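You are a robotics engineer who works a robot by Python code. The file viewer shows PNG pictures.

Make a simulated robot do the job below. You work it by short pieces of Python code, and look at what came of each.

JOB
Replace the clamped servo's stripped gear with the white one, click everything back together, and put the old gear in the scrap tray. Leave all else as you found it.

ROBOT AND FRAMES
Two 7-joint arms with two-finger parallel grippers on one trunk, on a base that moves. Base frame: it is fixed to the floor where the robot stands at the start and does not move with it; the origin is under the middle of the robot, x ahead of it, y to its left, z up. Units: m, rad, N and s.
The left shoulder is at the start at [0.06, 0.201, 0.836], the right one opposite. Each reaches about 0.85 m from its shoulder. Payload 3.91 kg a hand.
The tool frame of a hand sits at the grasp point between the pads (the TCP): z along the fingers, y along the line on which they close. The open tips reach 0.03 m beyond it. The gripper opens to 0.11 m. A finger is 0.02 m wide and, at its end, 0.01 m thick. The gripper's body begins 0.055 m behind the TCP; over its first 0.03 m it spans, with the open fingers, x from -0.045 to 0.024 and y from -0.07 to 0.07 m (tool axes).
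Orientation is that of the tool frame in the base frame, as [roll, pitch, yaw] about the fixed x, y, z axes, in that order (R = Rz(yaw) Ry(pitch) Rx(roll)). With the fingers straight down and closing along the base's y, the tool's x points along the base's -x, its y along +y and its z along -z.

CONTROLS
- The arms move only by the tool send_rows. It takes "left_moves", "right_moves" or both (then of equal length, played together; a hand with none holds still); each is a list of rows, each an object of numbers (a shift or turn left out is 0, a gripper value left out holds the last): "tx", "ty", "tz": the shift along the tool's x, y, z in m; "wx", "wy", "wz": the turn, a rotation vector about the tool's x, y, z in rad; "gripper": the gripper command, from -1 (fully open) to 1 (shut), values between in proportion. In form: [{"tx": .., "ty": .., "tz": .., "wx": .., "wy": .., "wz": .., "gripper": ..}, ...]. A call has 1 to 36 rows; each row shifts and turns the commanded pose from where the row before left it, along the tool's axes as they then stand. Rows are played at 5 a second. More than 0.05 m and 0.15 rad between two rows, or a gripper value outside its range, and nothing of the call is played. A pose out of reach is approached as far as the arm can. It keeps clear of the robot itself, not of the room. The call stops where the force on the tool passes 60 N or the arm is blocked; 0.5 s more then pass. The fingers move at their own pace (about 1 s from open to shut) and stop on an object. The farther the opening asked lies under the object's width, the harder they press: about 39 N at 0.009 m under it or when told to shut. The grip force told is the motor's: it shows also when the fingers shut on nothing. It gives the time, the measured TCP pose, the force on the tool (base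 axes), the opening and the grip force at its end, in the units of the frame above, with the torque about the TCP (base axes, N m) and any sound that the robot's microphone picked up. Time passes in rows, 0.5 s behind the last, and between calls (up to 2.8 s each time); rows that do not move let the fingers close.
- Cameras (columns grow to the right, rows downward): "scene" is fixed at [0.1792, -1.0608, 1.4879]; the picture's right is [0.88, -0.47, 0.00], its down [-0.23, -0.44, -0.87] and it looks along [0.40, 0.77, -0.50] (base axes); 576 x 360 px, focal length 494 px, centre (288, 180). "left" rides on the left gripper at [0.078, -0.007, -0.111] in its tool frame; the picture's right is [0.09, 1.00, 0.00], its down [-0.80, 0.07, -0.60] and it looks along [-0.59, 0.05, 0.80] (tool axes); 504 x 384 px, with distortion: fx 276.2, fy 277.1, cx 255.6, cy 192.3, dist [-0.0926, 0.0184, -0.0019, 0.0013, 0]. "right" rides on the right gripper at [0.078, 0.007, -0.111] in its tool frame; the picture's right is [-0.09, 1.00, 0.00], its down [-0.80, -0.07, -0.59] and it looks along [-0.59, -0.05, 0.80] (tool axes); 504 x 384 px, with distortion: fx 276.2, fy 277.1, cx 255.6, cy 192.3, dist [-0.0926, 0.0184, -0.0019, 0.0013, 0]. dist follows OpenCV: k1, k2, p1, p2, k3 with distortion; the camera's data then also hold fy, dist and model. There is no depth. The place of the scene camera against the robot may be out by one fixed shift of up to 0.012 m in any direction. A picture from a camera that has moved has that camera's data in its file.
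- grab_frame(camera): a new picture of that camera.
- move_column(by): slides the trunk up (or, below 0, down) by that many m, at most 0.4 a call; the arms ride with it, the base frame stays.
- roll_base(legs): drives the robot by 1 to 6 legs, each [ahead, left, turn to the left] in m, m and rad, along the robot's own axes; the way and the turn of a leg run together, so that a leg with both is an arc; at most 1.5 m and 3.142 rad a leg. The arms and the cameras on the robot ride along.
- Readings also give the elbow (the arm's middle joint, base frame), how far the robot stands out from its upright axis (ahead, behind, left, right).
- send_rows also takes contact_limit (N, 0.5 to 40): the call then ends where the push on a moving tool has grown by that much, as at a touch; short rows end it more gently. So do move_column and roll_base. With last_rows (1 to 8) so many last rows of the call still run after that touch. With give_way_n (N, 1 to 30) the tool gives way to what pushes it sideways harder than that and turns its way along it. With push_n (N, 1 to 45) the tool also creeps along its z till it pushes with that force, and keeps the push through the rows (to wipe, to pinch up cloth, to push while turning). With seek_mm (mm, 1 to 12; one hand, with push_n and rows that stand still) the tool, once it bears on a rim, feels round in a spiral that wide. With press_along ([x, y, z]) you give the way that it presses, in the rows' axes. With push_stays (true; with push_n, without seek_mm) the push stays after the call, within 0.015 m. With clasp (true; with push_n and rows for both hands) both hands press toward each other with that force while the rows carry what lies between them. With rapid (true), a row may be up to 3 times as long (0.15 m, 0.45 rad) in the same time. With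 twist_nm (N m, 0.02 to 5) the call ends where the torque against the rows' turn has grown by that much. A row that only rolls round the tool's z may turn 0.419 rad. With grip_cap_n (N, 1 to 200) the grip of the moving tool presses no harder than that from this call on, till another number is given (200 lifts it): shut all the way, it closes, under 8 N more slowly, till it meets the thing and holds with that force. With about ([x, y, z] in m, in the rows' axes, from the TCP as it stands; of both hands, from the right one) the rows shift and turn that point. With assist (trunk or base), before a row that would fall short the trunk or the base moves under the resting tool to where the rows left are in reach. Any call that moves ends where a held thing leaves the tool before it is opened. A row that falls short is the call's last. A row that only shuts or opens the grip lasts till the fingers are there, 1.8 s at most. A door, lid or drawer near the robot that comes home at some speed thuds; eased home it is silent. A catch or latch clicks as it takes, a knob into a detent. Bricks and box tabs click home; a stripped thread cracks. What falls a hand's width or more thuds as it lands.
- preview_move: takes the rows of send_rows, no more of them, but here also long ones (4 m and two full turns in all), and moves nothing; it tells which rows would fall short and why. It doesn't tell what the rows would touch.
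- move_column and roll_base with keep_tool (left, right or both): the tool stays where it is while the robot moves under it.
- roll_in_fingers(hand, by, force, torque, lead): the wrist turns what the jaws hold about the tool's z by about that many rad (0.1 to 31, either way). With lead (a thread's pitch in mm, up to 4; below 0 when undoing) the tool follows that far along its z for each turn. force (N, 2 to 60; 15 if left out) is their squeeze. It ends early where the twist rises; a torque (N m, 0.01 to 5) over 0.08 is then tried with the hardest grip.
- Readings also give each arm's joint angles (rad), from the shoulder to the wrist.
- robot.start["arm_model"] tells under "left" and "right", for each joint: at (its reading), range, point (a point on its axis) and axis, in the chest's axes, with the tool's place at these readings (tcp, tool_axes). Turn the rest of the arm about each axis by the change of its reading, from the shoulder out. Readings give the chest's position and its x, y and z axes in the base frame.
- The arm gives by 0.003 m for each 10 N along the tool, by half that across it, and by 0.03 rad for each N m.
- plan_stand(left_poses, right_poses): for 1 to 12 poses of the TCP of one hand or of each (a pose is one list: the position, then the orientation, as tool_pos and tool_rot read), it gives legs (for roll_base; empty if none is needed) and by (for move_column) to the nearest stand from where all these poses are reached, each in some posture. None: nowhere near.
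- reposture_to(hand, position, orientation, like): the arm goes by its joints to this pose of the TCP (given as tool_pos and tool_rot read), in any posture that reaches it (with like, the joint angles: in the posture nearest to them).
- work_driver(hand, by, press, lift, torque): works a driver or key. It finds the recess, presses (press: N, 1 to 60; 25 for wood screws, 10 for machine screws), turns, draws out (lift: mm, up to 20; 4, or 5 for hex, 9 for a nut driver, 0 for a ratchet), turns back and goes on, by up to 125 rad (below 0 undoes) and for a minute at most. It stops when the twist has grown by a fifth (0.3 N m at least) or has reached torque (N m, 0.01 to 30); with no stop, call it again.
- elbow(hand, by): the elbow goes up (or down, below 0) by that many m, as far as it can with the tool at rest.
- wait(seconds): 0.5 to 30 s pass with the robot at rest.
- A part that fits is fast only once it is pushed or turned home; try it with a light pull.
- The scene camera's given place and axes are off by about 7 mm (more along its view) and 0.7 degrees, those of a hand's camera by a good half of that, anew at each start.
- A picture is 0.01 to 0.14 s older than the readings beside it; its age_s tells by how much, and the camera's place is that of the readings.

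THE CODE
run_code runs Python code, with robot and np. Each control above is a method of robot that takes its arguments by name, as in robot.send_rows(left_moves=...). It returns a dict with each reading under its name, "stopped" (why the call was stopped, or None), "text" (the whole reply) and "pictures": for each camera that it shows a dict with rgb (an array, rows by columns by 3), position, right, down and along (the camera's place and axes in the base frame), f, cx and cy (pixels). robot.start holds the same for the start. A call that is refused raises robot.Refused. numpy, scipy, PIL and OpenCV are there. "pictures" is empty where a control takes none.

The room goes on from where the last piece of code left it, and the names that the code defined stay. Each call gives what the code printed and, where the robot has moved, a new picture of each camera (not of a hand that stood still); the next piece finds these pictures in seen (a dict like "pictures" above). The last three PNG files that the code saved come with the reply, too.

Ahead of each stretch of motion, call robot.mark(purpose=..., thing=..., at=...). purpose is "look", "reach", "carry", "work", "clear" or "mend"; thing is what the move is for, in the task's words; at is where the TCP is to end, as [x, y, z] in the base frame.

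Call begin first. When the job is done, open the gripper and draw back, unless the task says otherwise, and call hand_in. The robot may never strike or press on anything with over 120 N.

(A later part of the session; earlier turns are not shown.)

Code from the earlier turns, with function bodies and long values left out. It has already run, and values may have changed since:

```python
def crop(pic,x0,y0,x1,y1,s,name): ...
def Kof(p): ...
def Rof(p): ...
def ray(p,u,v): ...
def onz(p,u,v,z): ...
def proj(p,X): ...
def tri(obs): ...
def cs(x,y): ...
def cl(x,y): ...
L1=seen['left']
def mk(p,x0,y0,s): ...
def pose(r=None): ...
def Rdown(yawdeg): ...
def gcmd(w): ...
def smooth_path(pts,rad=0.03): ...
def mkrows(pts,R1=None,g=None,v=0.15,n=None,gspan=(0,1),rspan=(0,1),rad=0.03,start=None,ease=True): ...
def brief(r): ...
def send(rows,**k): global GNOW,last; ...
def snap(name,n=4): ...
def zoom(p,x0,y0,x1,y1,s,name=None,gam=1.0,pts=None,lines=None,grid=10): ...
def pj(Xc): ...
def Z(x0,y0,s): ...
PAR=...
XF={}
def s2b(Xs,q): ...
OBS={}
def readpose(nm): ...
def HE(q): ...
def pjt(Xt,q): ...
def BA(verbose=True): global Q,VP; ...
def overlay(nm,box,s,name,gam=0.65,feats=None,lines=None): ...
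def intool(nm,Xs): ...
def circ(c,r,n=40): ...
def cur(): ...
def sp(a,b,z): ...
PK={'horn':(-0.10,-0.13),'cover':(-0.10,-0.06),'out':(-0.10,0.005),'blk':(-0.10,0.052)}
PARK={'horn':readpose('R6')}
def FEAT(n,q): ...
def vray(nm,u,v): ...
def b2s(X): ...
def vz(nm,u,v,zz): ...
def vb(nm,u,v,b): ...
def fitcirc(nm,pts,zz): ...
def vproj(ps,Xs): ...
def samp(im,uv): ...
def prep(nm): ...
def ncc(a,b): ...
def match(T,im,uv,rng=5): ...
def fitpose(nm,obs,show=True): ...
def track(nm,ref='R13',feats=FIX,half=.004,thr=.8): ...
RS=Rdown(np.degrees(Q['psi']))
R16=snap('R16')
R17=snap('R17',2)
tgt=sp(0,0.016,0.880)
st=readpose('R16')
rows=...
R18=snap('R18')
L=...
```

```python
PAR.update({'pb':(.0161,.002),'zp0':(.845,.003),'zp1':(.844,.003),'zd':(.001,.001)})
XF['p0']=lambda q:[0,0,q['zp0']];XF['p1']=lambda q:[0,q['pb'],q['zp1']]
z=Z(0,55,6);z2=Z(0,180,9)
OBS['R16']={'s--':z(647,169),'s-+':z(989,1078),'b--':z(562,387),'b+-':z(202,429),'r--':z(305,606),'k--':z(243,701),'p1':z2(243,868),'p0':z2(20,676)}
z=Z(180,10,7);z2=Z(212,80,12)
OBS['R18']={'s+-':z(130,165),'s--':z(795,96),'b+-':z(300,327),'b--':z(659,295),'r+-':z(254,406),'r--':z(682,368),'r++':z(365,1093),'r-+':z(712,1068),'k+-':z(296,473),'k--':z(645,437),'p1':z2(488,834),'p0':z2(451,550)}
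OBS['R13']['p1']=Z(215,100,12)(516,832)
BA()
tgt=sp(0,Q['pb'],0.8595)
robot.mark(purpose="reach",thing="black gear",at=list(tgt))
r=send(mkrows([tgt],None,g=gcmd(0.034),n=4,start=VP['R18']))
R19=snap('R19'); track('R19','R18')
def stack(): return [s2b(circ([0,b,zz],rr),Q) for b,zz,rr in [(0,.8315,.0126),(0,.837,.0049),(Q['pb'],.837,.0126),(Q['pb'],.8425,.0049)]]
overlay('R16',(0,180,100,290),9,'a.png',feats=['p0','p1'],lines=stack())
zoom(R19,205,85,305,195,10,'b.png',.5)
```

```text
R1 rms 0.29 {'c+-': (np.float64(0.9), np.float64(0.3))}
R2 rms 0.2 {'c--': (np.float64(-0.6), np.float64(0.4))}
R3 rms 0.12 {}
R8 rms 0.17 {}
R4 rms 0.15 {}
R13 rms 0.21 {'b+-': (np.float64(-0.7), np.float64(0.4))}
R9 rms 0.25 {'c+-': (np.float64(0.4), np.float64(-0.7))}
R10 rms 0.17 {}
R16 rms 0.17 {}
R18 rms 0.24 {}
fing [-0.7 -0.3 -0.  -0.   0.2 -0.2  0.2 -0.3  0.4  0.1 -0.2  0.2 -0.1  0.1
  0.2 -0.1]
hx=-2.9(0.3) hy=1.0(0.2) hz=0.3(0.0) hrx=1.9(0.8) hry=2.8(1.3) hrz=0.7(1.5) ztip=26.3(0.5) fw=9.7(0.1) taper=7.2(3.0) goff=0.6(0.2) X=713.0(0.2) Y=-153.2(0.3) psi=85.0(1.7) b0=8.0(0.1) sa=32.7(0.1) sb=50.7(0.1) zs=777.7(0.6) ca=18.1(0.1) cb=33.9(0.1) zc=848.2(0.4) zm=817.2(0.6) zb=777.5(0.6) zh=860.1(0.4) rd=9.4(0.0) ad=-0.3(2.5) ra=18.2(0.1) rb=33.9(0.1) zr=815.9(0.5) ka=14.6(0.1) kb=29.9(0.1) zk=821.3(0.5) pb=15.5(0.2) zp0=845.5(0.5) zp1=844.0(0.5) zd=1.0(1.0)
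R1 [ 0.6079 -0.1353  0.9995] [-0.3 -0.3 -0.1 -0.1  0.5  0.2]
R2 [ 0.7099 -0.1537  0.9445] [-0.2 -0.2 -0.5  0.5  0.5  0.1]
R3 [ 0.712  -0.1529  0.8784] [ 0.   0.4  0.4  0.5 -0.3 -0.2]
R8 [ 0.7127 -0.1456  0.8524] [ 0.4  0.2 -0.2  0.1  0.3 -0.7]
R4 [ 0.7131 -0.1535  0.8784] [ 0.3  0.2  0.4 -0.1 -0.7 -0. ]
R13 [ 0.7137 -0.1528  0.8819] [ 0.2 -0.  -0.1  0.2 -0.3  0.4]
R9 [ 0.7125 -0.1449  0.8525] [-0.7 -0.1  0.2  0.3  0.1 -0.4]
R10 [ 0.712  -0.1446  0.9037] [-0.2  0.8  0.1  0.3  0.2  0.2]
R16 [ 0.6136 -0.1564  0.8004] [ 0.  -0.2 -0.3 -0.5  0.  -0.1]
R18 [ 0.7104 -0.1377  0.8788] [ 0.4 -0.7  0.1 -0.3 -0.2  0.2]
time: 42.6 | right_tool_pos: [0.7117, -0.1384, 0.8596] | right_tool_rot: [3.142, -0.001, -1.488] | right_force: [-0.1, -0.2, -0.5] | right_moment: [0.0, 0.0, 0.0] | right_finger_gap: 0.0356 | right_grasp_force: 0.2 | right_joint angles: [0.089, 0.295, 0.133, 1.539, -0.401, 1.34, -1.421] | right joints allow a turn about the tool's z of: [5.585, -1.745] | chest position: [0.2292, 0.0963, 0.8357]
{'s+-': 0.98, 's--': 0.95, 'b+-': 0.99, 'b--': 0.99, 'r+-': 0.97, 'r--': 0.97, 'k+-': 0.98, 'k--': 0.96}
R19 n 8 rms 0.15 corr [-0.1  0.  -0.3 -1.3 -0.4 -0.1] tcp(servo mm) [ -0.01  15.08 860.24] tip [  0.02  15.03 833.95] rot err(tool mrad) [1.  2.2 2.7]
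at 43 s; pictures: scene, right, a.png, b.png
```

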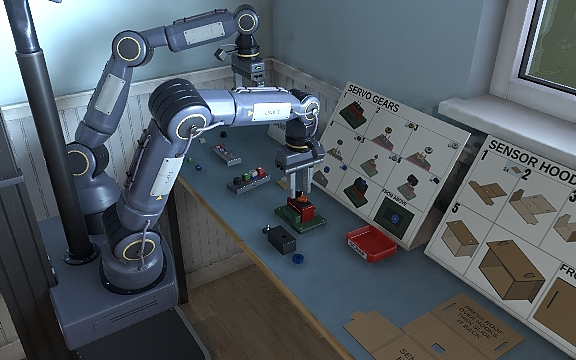

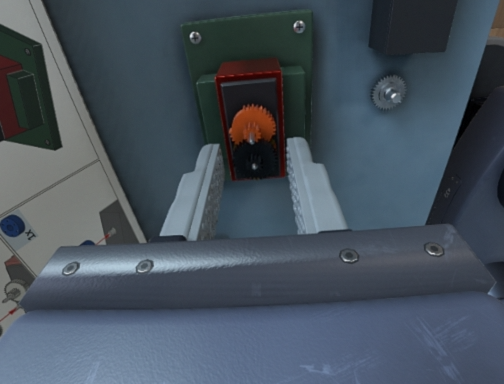

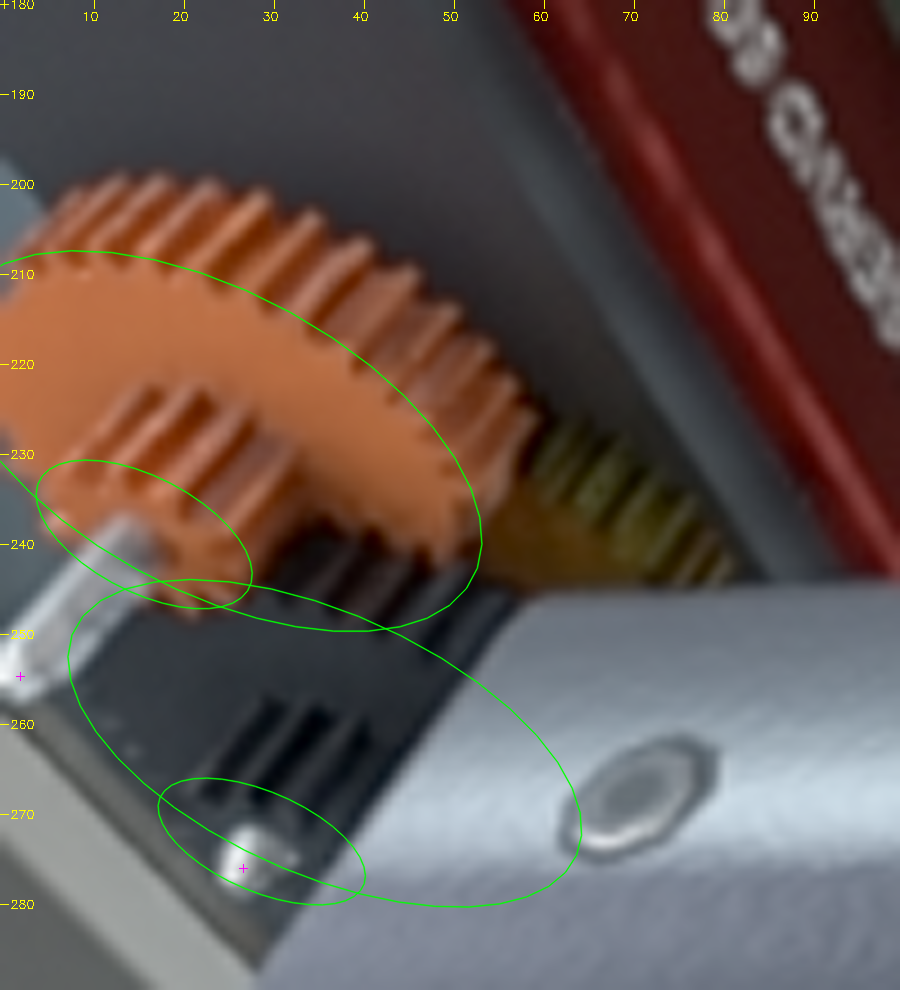

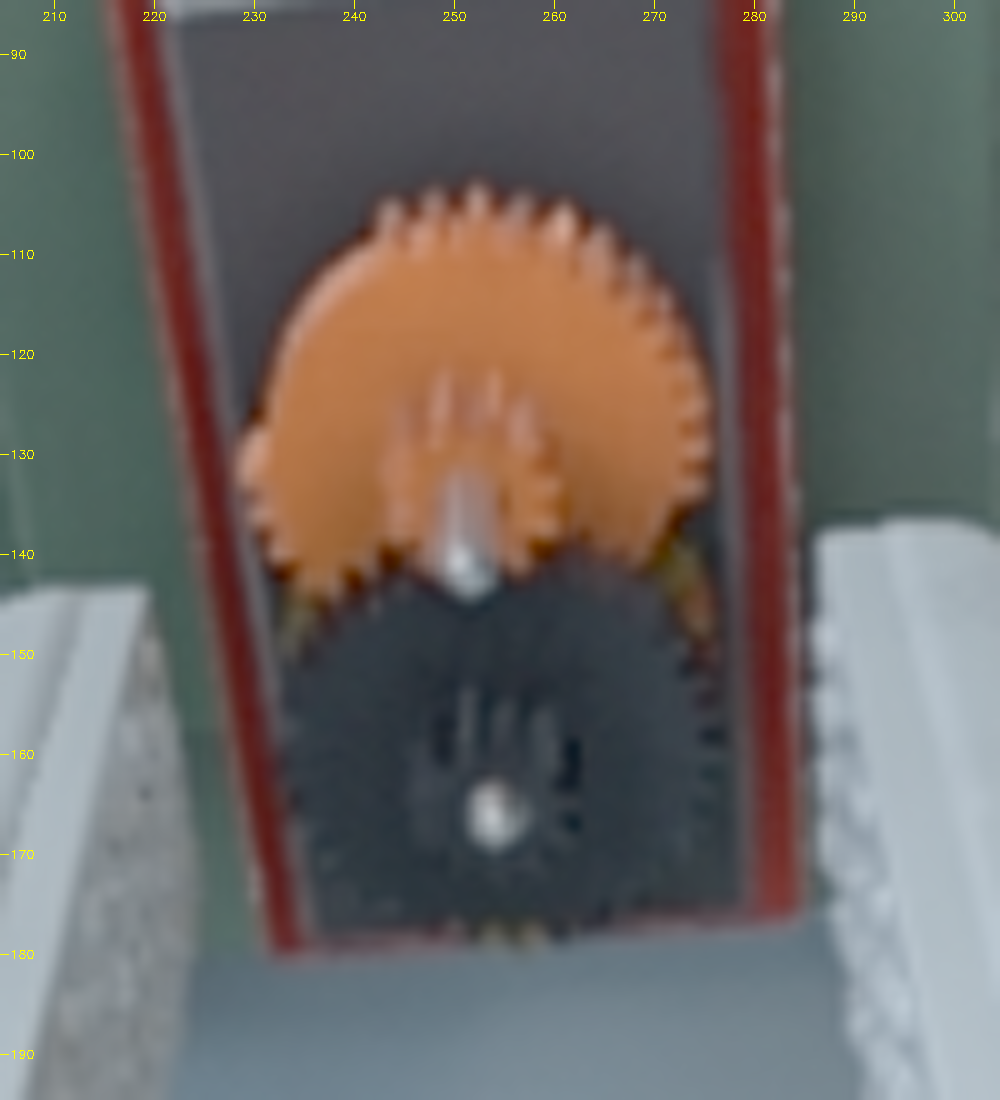

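```python
r=send([{'tx':-.0004,'tz':.0013,'gripper':gcmd(0.031)},{'gripper':1.0},{}],grip_cap_n=15)
R20=snap('R20'); track('R20','R18')
zoom(R20,205,85,305,195,10,'b.png',.5)
```

```text
time: 44.0 | right_tool_pos: [0.7119, -0.1374, 0.8596] | right_tool_rot: [-3.14, -0.003, -1.489] | right_force: [-0.5, 0.4, 0.3] | right_mean force: [0.03, 0.1, -0.4] | right_moment: [0.0, 0.02, 0.0] | right_finger_gap: 0.0222 | right_grasp_force: 15.1 | right_joint angles: [0.087, 0.297, 0.133, 1.543, -0.405, 1.337, -1.415] | right joints allow a turn about the tool's z of: [5.585, -1.745] | chest position: [0.2292, 0.0963, 0.8357]
{'s+-': 0.95, 's--': 0.99, 'b+-': 1.0, 'b--': 0.99, 'r+-': 0.98, 'r--': 0.98, 'k+-': 0.99, 'k--': 0.98}
R20 n 8 rms 0.15 corr [ 0.5  0.4 -0.3 -0.9 -0.7 -0.2] tcp(servo mm) [  0.22  16.18 859.19] tip [  0.28  16.09 832.89] rot err(tool mrad) [2.2 3.6 2.6]
at 44 s; pictures: scene, right, b.png
```

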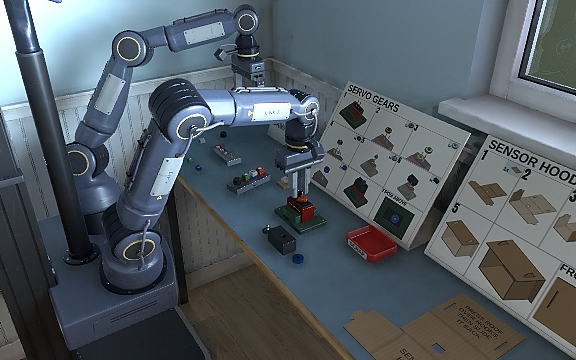

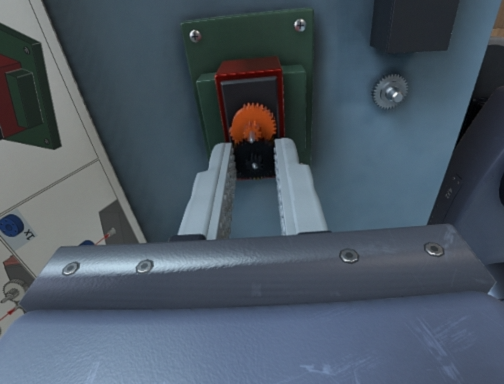

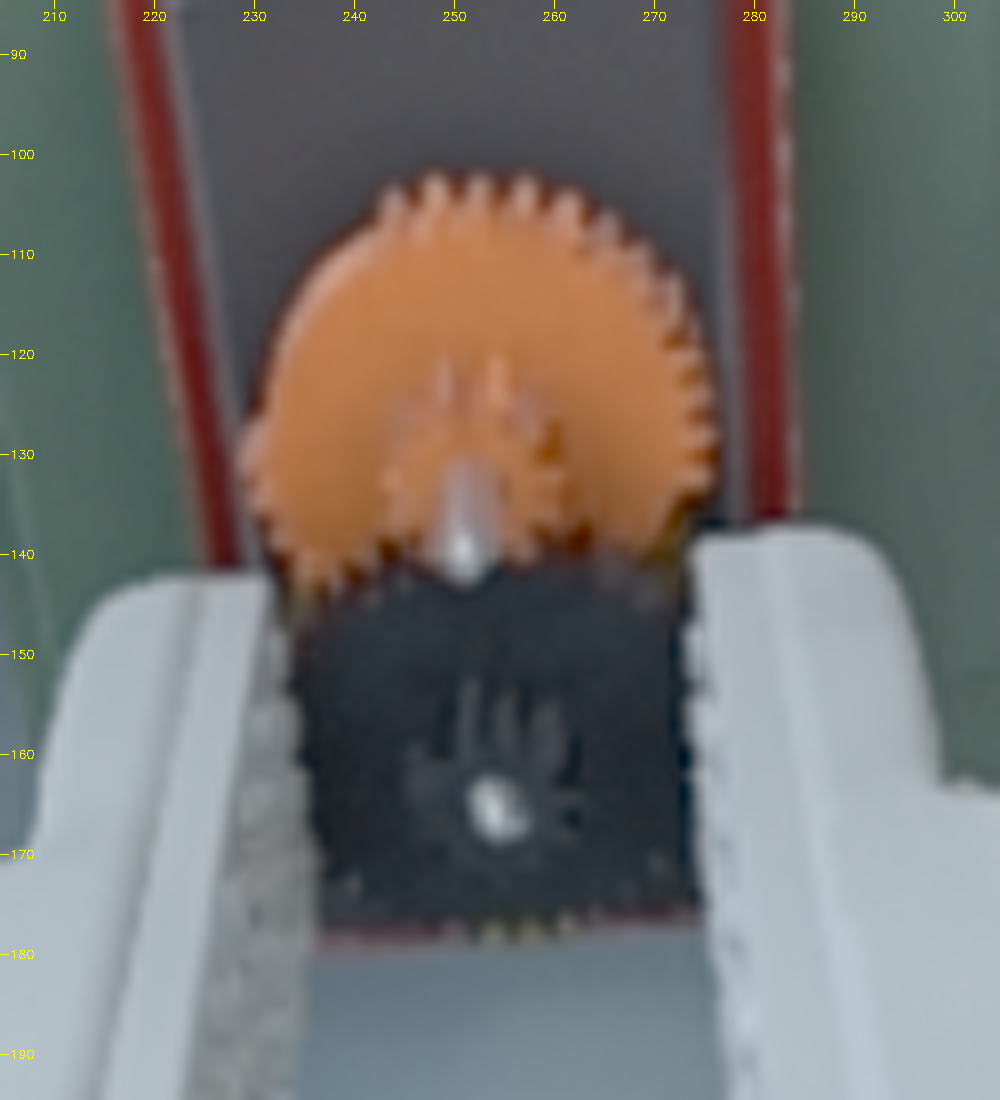

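```python
robot.mark(purpose="carry",thing="black gear",at=list(sp(*PK['blk'],0.793)))
r=send([{'tz':-d} for d in (.002,.003,.004,.005,.005)],contact_limit=12)
R21=snap('R21'); track('R21','R18')
zoom(R21,205,85,305,195,10,'a.png',.5)
zoom(robot.grab_frame(camera='scene')['pictures']['scene'],275,165,330,225,14,'c.png',.7)
```

```text
time: 45.4 | right_tool_pos: [0.7125, -0.1374, 0.8769] | right_tool_rot: [-3.14, -0.003, -1.488] | right_force: [0.1, 0.3, 0.0] | right_moment: [0.0, 0.03, 0.0] | right_finger_gap: 0.0221 | right_grasp_force: 14.7 | right_joint angles: [0.075, 0.284, 0.14, 1.499, -0.4, 1.393, -1.421] | right joints allow a turn about the tool's z of: [4.538, -1.571] | chest position: [0.2292, 0.0963, 0.8357]
{'s+-': 0.96, 's--': 0.97, 'b+-': 1.0, 'b--': 1.0, 'r+-': 0.99, 'r--': 0.99, 'k+-': 0.99, 'k--': 0.97}
R21 n 8 rms 0.12 corr [-0.3  0.  -0.2 -0.1 -0.4 -0.2] tcp(servo mm) [  0.14  16.28 877.4 ] tip [  0.2  16.2 851.1] rot err(tool mrad) [2.1 2.9 2.9]
at 45 s; pictures: scene, right, a.png, c.png
```

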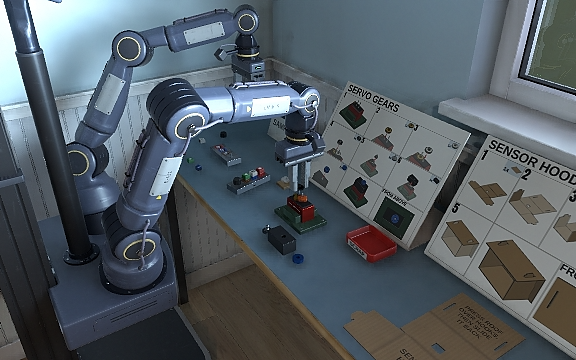

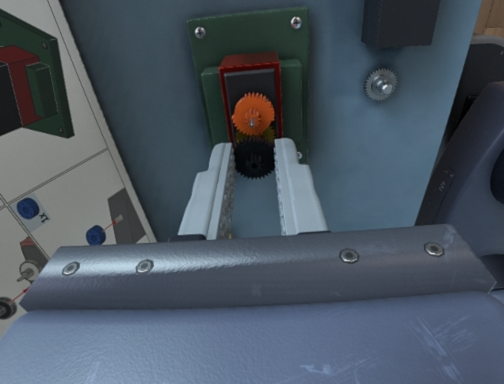

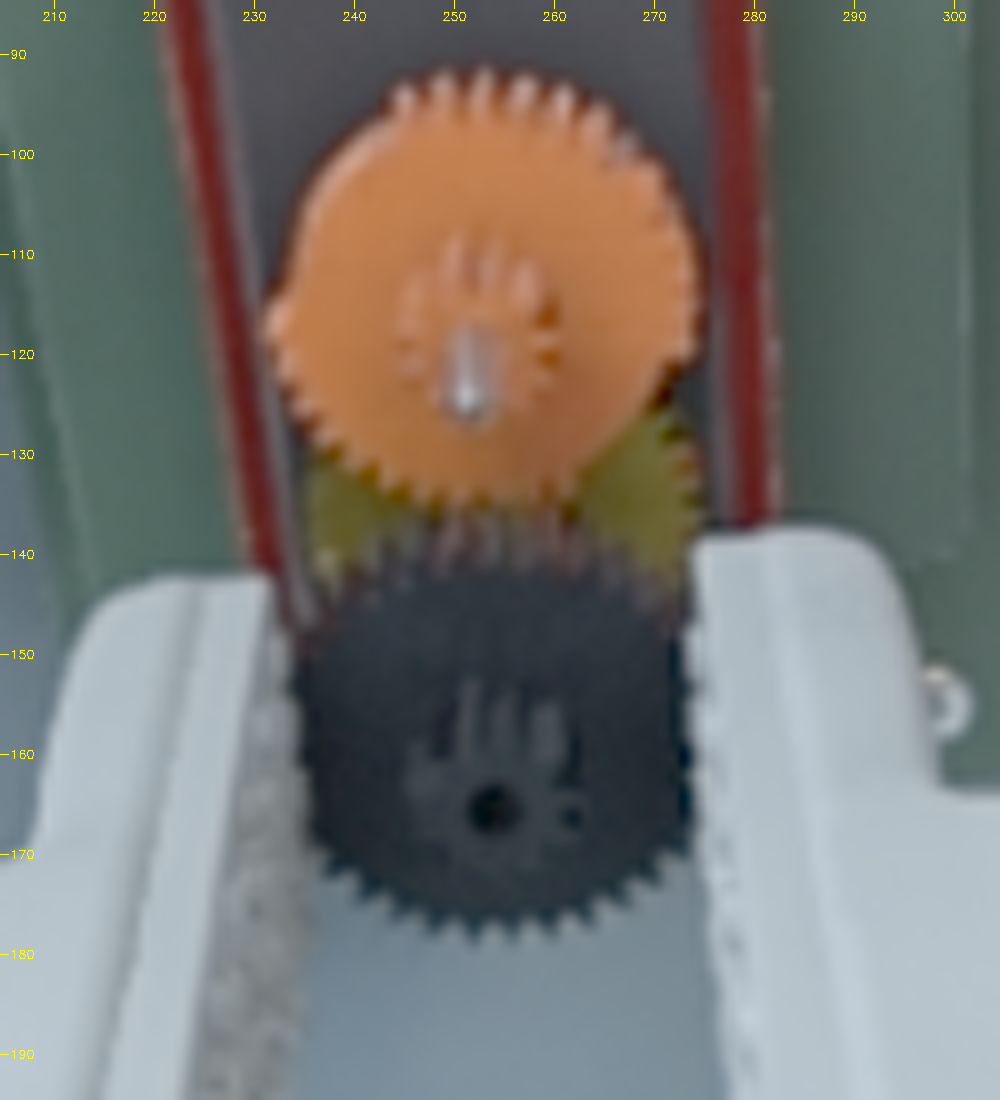

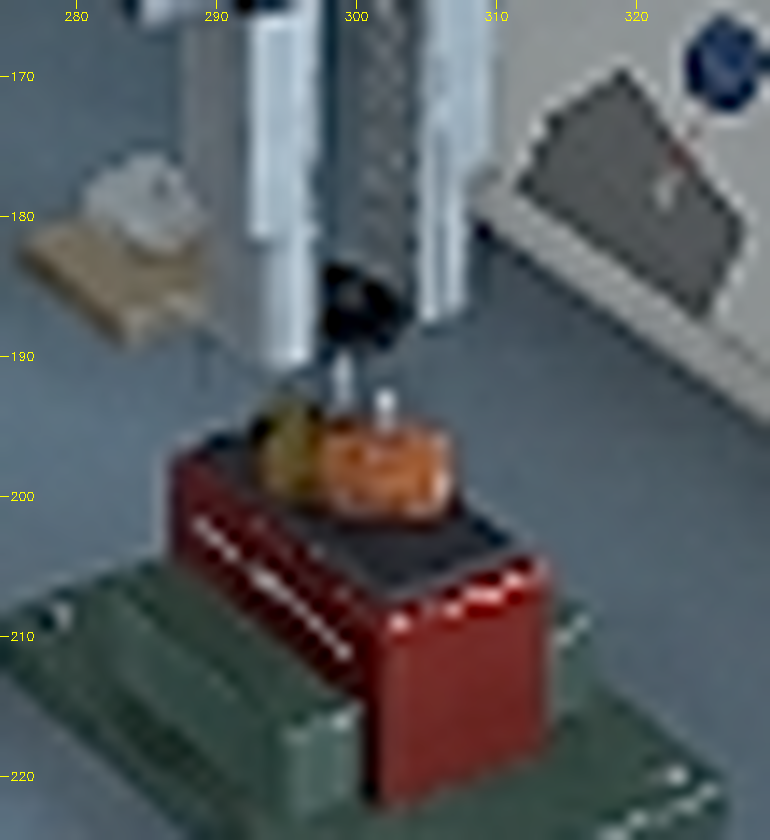

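```python
st=VP['R21']
tgt=sp(*PK['blk'],0.799)
rows=mkrows([sp(-0.004,0.017,0.89),sp(*PK['blk'],0.89),tgt],None,v=0.12,start=st,rad=0.05)
r=send(rows)
r=send([{'tz':.0015}]*9,contact_limit=2.0)
R22=snap('R22'); print(readpose('R22')[0])
zoom(R22,205,105,305,195,10,'a.png',.5)
```

```text
time: 47.6 | right_tool_pos: [0.61, -0.1089, 0.799] | right_tool_rot: [-3.14, -0.003, -1.489] | right_force: [0.3, 0.3, -0.4] | right_moment: [-0.01, 0.02, -0.01] | right_finger_gap: 0.0221 | right_grasp_force: 15.2 | right_joint angles: [0.061, 0.106, 0.138, 2.018, -0.419, 1.082, -1.271] | right joints allow a turn about the tool's z of: [4.189, -1.745] | chest position: [0.229, 0.0963, 0.8357]
time: 49.5 | right_tool_pos: [0.6098, -0.1095, 0.7906] | right_tool_rot: [-3.14, -0.003, -1.489] | right_force: [0.1, 0.1, -0.3] | right_moment: [0.0, 0.03, 0.02] | right_finger_gap: 0.0221 | right_grasp_force: 15.6 | right_joint angles: [0.065, 0.117, 0.134, 2.033, -0.428, 1.056, -1.264] | right joints allow a turn about the tool's z of: [4.363, -1.745] | chest position: [0.229, 0.0963, 0.8357] | stopped in row 7 (right hand): the force on the tool changed by as much as was asked; the commanded pose now lies on the row's line, as far along as the tool got
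[ 0.6094 -0.1096  0.7908]
at 50 s; pictures: scene, right, a.png
```

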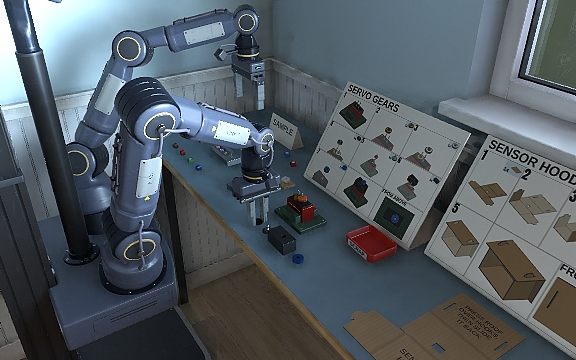

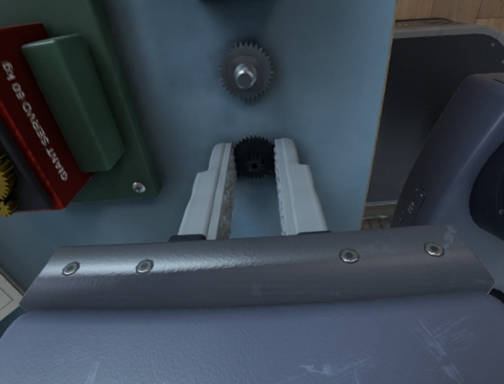

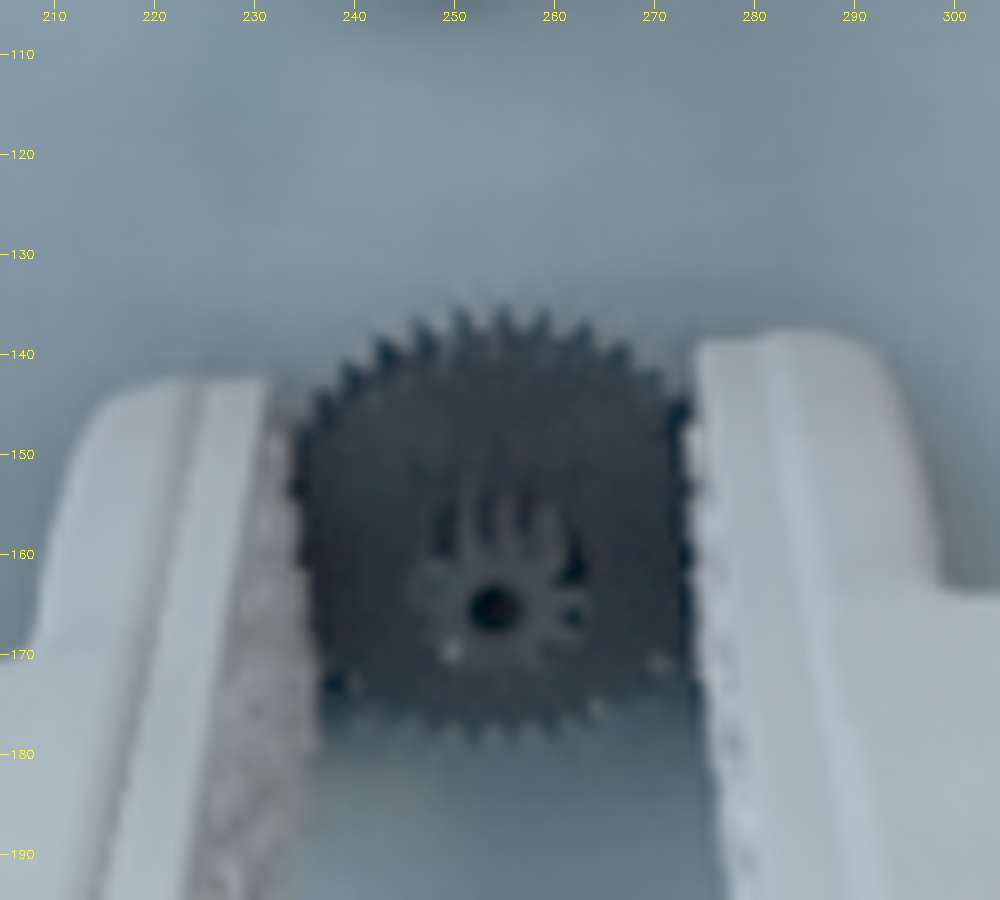

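```python
PARK['blk']=readpose('R22')
robot.mark(purpose="clear",thing="black gear",at=list(PARK['blk'][0]))
r=send([{'gripper':gcmd(0.035)}])
R23=snap('R23',3)
tgt=sp(0,0,0.854)
robot.mark(purpose="reach",thing="stripped gear",at=list(tgt))
st=readpose('R22')
rows=mkrows([st[0]+[0,0,0.06],sp(-0.06,0.03,0.895),sp(0,0,0.895),tgt],RS,v=0.11,start=st,rad=0.02)
r=send(rows);print(tgt)
R24=snap('R24'); track('R24','R13')
zoom(R23,205,105,305,195,8,'a.png',.5)
zoom(R24,205,100,305,210,10,'b.png',.55)
```

```text
time: 50.3 | right_tool_pos: [0.6097, -0.1097, 0.7897] | right_tool_rot: [3.142, -0.003, -1.489] | right_force: [0.7, -0.3, 0.9] | right_mean force: [0.06, -0.11, 0.03] | right_moment: [0.01, 0.0, 0.01] | right_finger_gap: 0.035 | right_grasp_force: 0.0 | right_joint angles: [0.065, 0.119, 0.133, 2.03, -0.426, 1.058, -1.265] | right joints allow a turn about the tool's z of: [4.363, -1.745] | chest position: [0.229, 0.0963, 0.8357]
time: 52.8 | right_tool_pos: [0.7137, -0.1542, 0.8538] | right_tool_rot: [3.142, -0.003, -1.489] | right_force: [0.0, -0.8, -0.3] | right_moment: [0.01, 0.0, 0.0] | right_finger_gap: 0.035 | right_grasp_force: 0.0 | right_joint angles: [0.11, 0.298, 0.106, 1.536, -0.398, 1.325, -1.464] | right joints allow a turn about the tool's z of: [4.712, -1.571] | chest position: [0.2293, 0.0963, 0.8357]
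[ 0.713  -0.1532  0.854 ]
{'s+-': 0.95, 's--': 0.98, 'b+-': 1.0, 'b--': 0.99, 'r+-': 0.94, 'r--': 0.96, 'k+-': 0.98, 'k--': 0.99}
R24 n 8 rms 0.15 corr [-0.1  0.6  0.3 -0.9 -0.1  0.3] tcp(servo mm) [  0.84  -0.24 854.04] tip [  0.84  -0.34 827.74] rot err(tool mrad) [0.2 3.8 2.9]
at 53 s; pictures: scene, right, a.png, b.png
```

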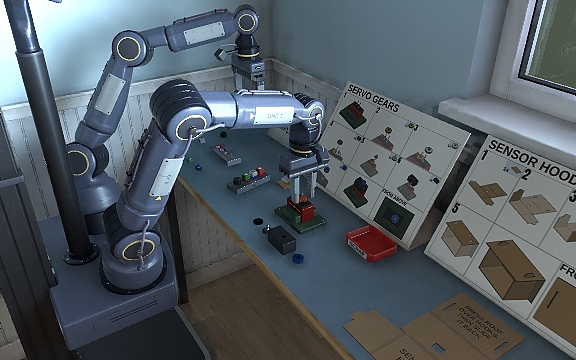

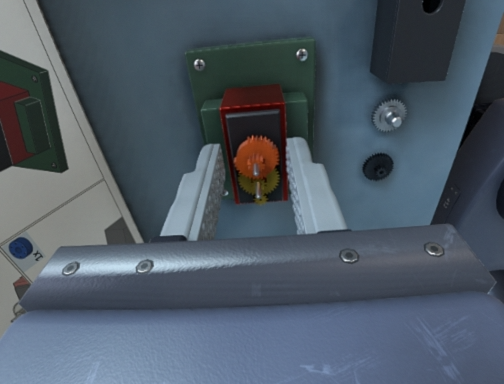

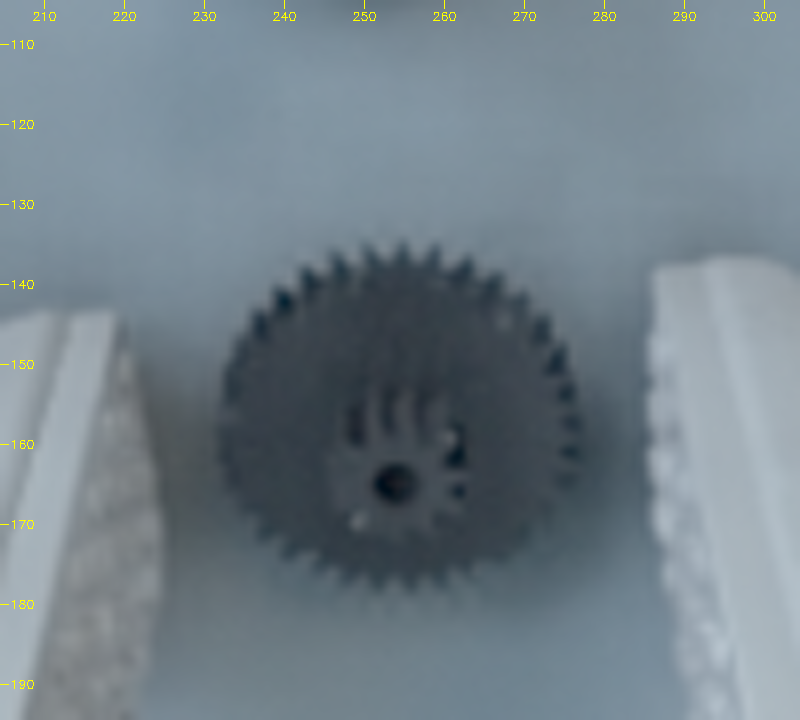

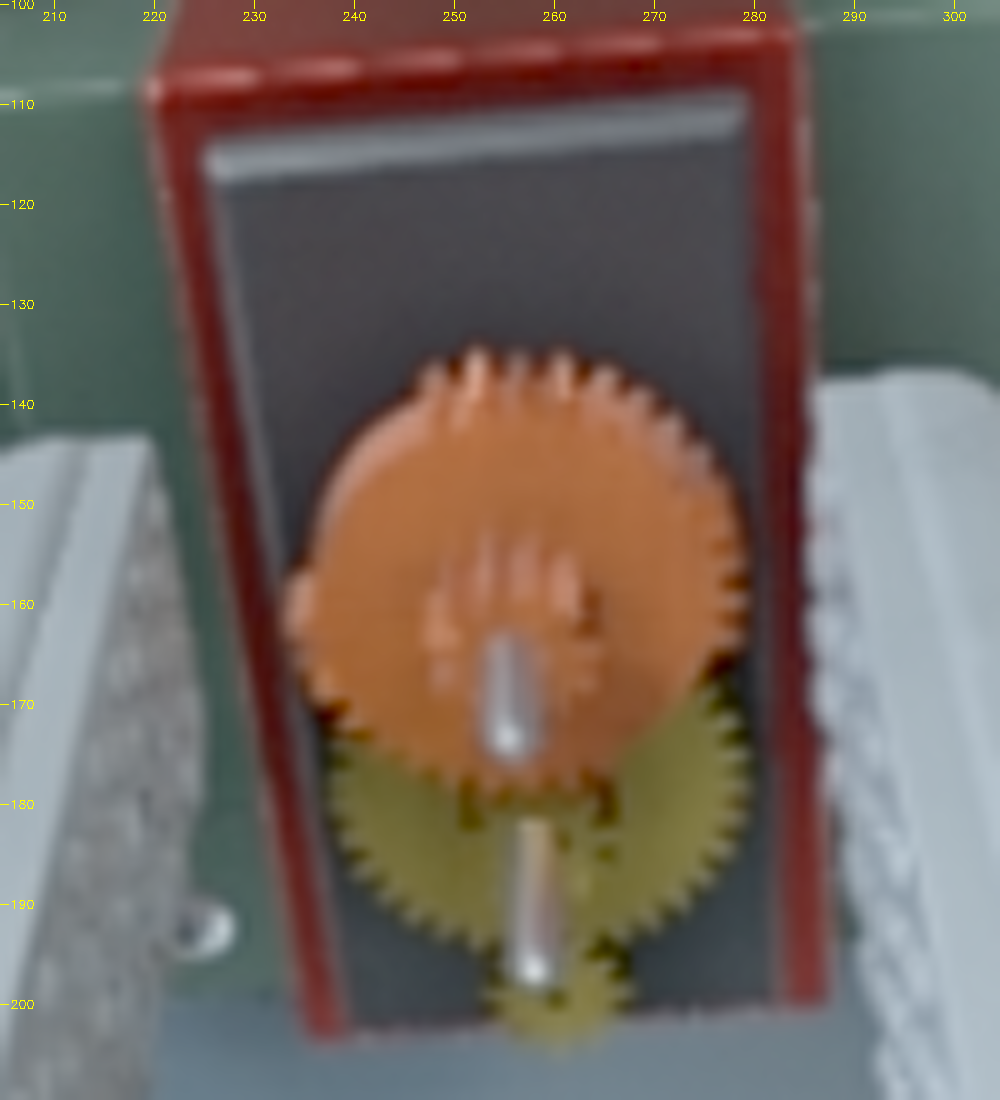

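```python
r=send([{'tx':-.0003,'ty':.0008,'tz':.0003,'gripper':gcmd(0.031)},{'gripper':1.0},{}],grip_cap_n=15)
R25=snap('R25'); track('R25','R13')
zoom(R25,205,100,305,210,9,'a.png',.55)
assert np.linalg.norm(r['right_mean force'])<3 and 0.019<r['right_finger_gap']<0.026
robot.mark(purpose="carry",thing="stripped gear",at=[0.80,-0.32,0.80])
r=send([{'tz':-d} for d in (.002,.003,.005,.005,.005,.005)],contact_limit=12)
R26=snap('R26'); track('R26','R13')
zoom(R26,205,85,305,195,9,'b.png',.55)
S=robot.grab_frame(camera='scene')['pictures']['scene']
zoom(S,265,165,415,275,8,'c.png',.7)
```

```text
time: 54.2 | right_tool_pos: [0.7136, -0.1521, 0.8542] | right_tool_rot: [3.14, -0.001, -1.489] | right_force: [1.3, -0.7, 2.4] | right_mean force: [0.56, -0.57, 2.38] | right_moment: [0.0, -0.04, 0.03] | right_finger_gap: 0.0217 | right_grasp_force: 11.9 | right_joint angles: [0.11, 0.297, 0.108, 1.538, -0.396, 1.328, -1.463] | right joints allow a turn about the tool's z of: [4.712, -1.571] | chest position: [0.2292, 0.0963, 0.8358]
{'s+-': 0.95, 's--': 0.93, 'b+-': 0.99, 'b--': 0.99, 'r+-': 0.94, 'r--': 0.97, 'k+-': 0.98, 'k--': 0.97}
R25 n 8 rms 0.19 corr [-0.3 -0.4 -0.4 -0.7  0.6  0.3] tcp(servo mm) [ -0.09   0.3  854.81] tip [ -0.16   0.26 828.51] rot err(tool mrad) [-2.7  1.4  4.3]
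time: 55.9 | right_tool_pos: [0.7124, -0.1536, 0.88] | right_tool_rot: [3.139, 0.0, -1.489] | right_force: [-0.2, 0.6, 0.3] | right_moment: [0.0, -0.03, 0.04] | right_finger_gap: 0.0217 | right_grasp_force: 12.1 | right_joint angles: [0.094, 0.279, 0.117, 1.482, -0.389, 1.403, -1.47] | right joints allow a turn about the tool's z of: [4.712, -1.571] | chest position: [0.2292, 0.0963, 0.8357]
{'s+-': 0.96, 's--': 0.97, 'b+-': 1.0, 'b--': 1.0, 'r+-': 0.97, 'r--': 0.97, 'k+-': 0.99, 'k--': 0.98}
R26 n 8 rms 0.09 corr [ 0.   0.2 -0.5  0.6  0.   0.1] tcp(servo mm) [ -0.81   0.19 879.63] tip [ -0.91   0.22 853.34] rot err(tool mrad) [-3.7 -1.1  3.5]
at 56 s; pictures: scene, right, a.png, b.png, c.png
```

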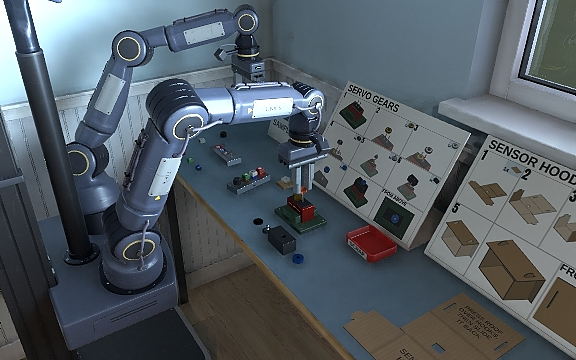

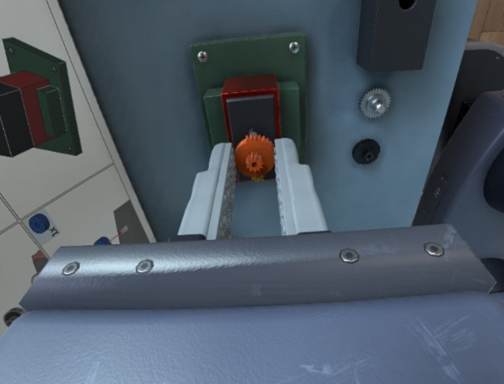

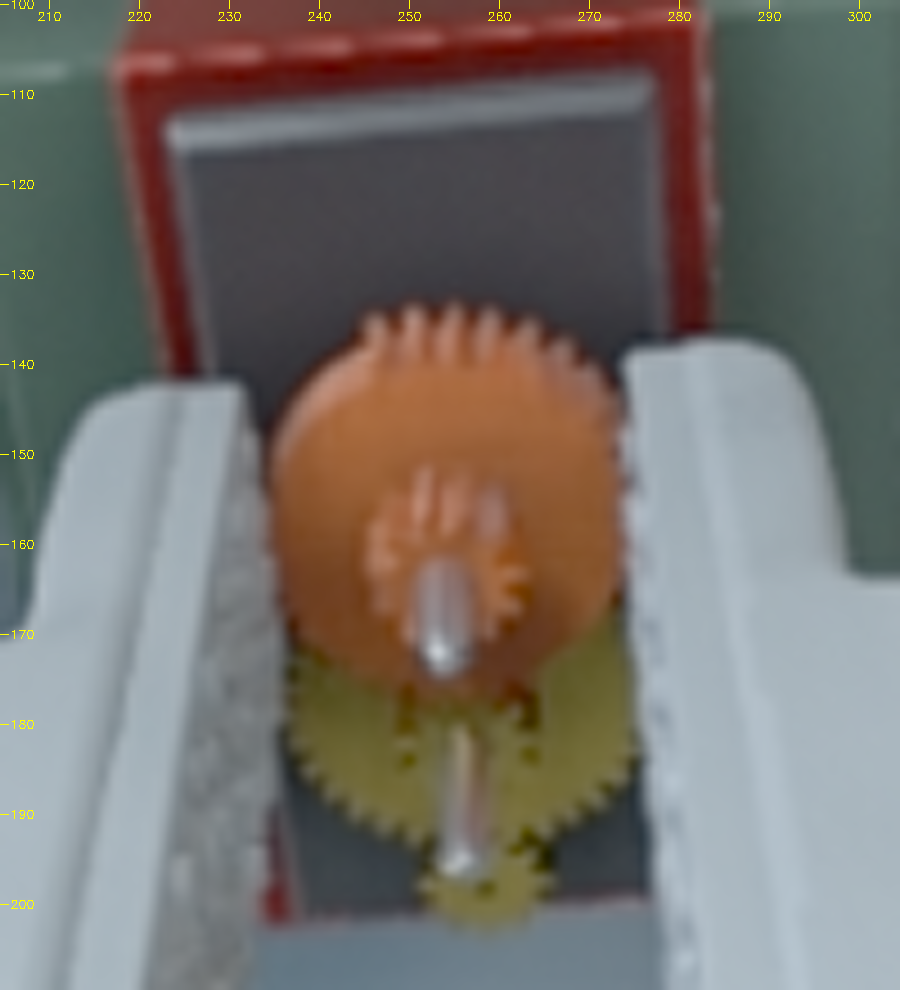

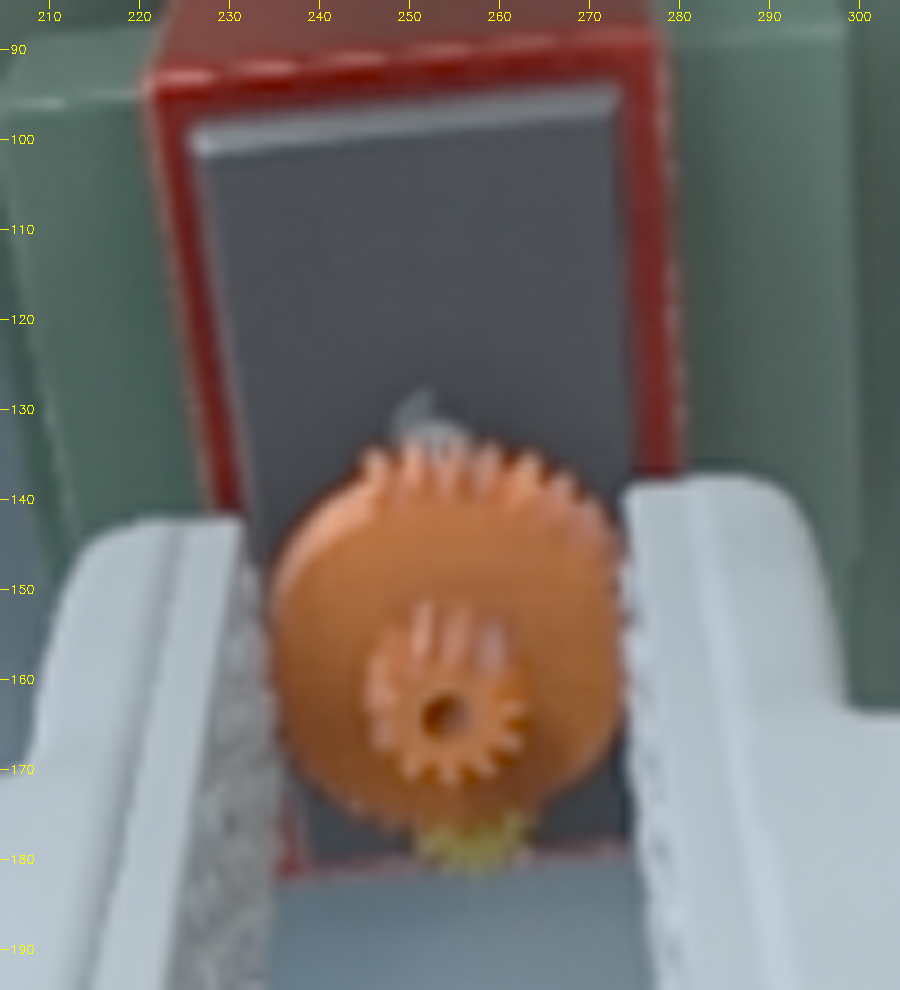

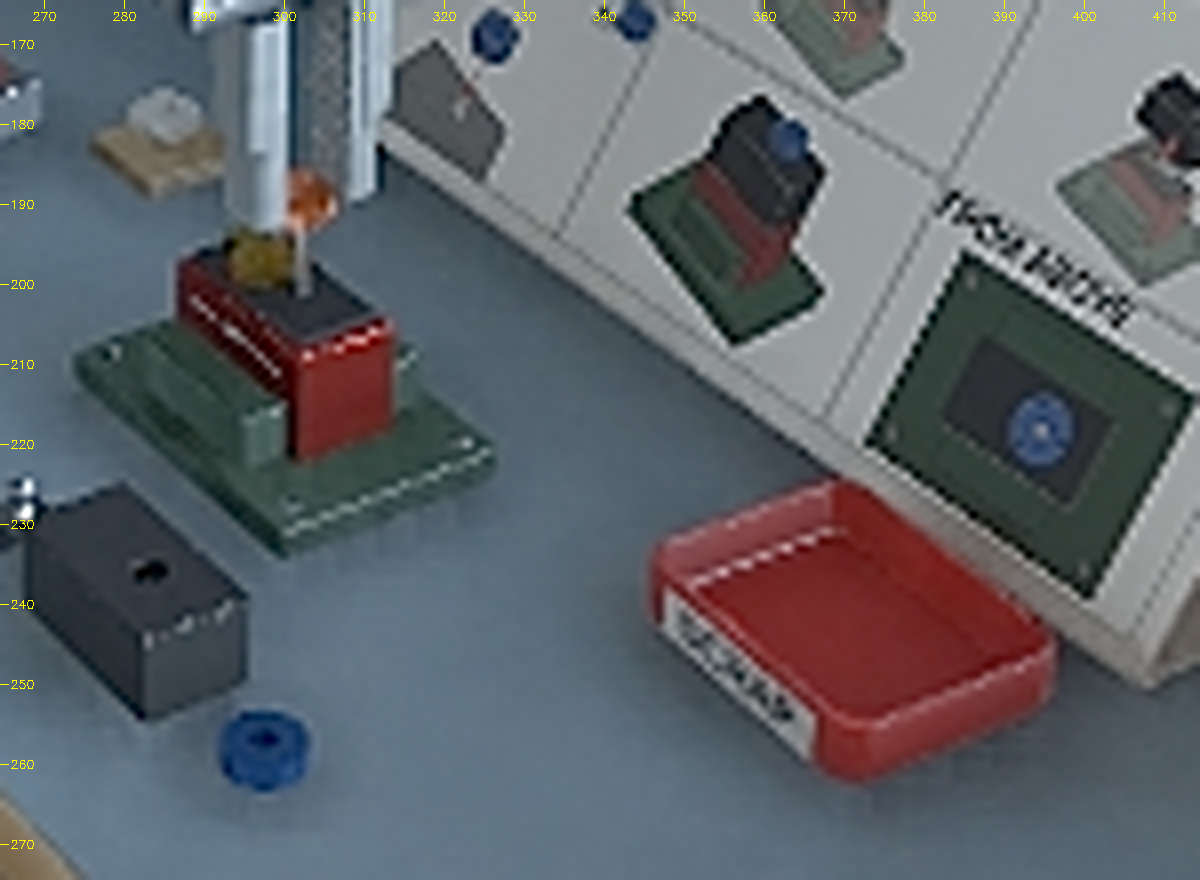

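```python
def vtri(obs):
    A=np.zeros((3,3));b=np.zeros(3);rs=[]
    for nm,u,v in obs:
        o,d=vray(nm,u,v) if isinstance(nm,str) else ray(nm,u,v);M=np.eye(3)-np.outer(d,d);A+=M;b+=M@o;rs.append((o,M))
    X=np.linalg.solve(A,b); return X,b2s(X),[round(float(np.linalg.norm(M@(X-o)))*1000,1) for o,M in rs]
z=Z(180,125,8)
print('gear hole',vtri([('R1',361.3,189),('R2',*z(305,795))]))
print('pad near-right',vtri([('R1',344.7,170.7),('R2',*z(428,627))]))
print('pad near-left',vtri([('R1',342.5,193),('R2',*z(195,646))]))
print('board corner',vz('R1',358,214.5,.764),vz('R1',200,222.5,.764))
print('board horn pic',vtri([('R2',125,204),('R5',114,229),(L1,56.5,165)]),vtri([('R2',78,177),('R5',58,203),('R24',21,247),(L1,4,183.5)]))
# scene camera refit on known points
zs=Z(265,165,8)
SP=[(sp(*FEAT('s--',Q)),zs(294,507)),(sp(*FEAT('s+-',Q)),zs(466,444)),(sp(*FEAT('s-+',Q)),zs(114,354)),(sp(*FEAT('r--',Q)),zs(298,357)),(sp(*FEAT('r+-',Q)),zs(396,320)),(sp(*FEAT('r-+',Q)),zs(176,262)),
 (PARK['horn'][0]-[0,0,.0185],zs(266,738))]
e=np.array([proj(S,X)[0]-uv for X,uv in SP]);print(e.round(1));SOFF=e.mean(0)
for nm,uv,zz in [('near bottom',(850,786),.764),('left bottom',(650,612),.764),('right bottom',(1056,692),.764)]+[(n,u,.785) for n,u in [('near top',(852,730)),('left top',(640,556)),('far top',(845,474)),('right top',(1066,642))]]:
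    X=onz(S,*(np.array(zs(*uv))+SOFF),zz);print(nm,X,b2s(X))
```

```text
gear hole (array([0.76  , 0.0191, 0.7888]), array([0.0614, 0.1678, 0.7888]), [0.7, 0.7])
pad near-right (array([ 0.739 , -0.0053,  0.7742]), array([0.0384, 0.1452, 0.7742]), [0.0, 0.0])
pad near-left (array([ 0.7777, -0.0014,  0.7749]), array([0.0774, 0.1458, 0.7749]), [0.4, 0.4])
board corner [0.1333 0.1811 0.764 ] [ 0.1302 -0.0854  0.764 ]
board horn pic (array([ 0.8622, -0.0334,  0.813 ]), array([0.1588, 0.1067, 0.813 ]), [1.7, 0.5, 2.2]) (array([ 0.8829, -0.089 ,  0.84  ]), array([0.1747, 0.0495, 0.84  ]), [1.0, 0.3, 0.5, 1.3])
[[ 4.6 -0.2]
 [ 4.4 -0.5]
 [ 5.1 -0.1]
 [ 5.4  0.7]
 [ 5.1  1. ]
 [ 5.6  0.3]
 [ 5.1 -0.4]]
near bottom [ 0.7665 -0.3757  0.764 ] [ 0.0344 -0.2262  0.764 ]
left bottom [ 0.7623 -0.2812  0.764 ] [ 0.0382 -0.1317  0.764 ]
right bottom [ 0.8458 -0.3691  0.764 ] [ 0.1139 -0.2264  0.764 ]
near top [ 0.7647 -0.3759  0.785 ] [ 0.0326 -0.2263  0.785 ]
left top [ 0.7583 -0.2794  0.785 ] [ 0.0344 -0.1296  0.785 ]
far top [ 0.8382 -0.2734  0.785 ] [ 0.1145 -0.1303  0.785 ]
right top [ 0.844  -0.3721  0.785 ] [ 0.1119 -0.2292  0.785 ]
at 56 s; pictures: none, as the robot has not moved
```

```python
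PK['old']=(0.055,0.107)
st=VP['R26']
tgt=sp(*PK['old'],0.80)
robot.mark(purpose="carry",thing="stripped gear",at=list(sp(*PK['old'],0.792)))
rows=mkrows([sp(0.002,0.004,0.896),sp(*PK['old'],0.896),tgt],None,v=0.12,start=st,rad=0.045)
print(robot.preview_move(right_moves=rows)['text'])
r=send(rows)
r=send([{'tz':.0015}]*9,contact_limit=2.0)
R27=snap('R27'); print(readpose('R27')[0])
zoom(R27,205,115,305,240,8,'a.png',.6)
```

```text
every row is in reach
time: 58.1 | right_tool_pos: [0.7588, -0.0414, 0.7977] | right_tool_rot: [3.137, 0.0, -1.489] | right_force: [0.0, -0.5, -0.2] | right_moment: [0.01, -0.01, -0.01] | right_finger_gap: 0.0217 | right_grasp_force: 11.6 | right_joint angles: [-0.054, 0.559, 0.147, 1.456, -0.45, 1.236, -1.203] | right joints allow a turn about the tool's z of: [5.236, -1.92] | chest position: [0.2295, 0.0965, 0.8357]
time: 60.0 | right_tool_pos: [0.7583, -0.0433, 0.7916] | right_tool_rot: [3.139, 0.0, -1.489] | right_force: [0.1, -0.7, -0.1] | right_moment: [0.02, 0.01, 0.01] | right_finger_gap: 0.0217 | right_grasp_force: 11.9 | right_joint angles: [-0.051, 0.565, 0.145, 1.464, -0.452, 1.218, -1.201] | right joints allow a turn about the tool's z of: [5.236, -1.92] | chest position: [0.2294, 0.0965, 0.8357] | stopped in row 7 (right hand): the force on the tool changed by as much as was asked; the commanded pose now lies on the row's line, as far along as the tool got
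[ 0.7583 -0.0426  0.7923]
at 60 s; pictures: scene, right, a.png
```

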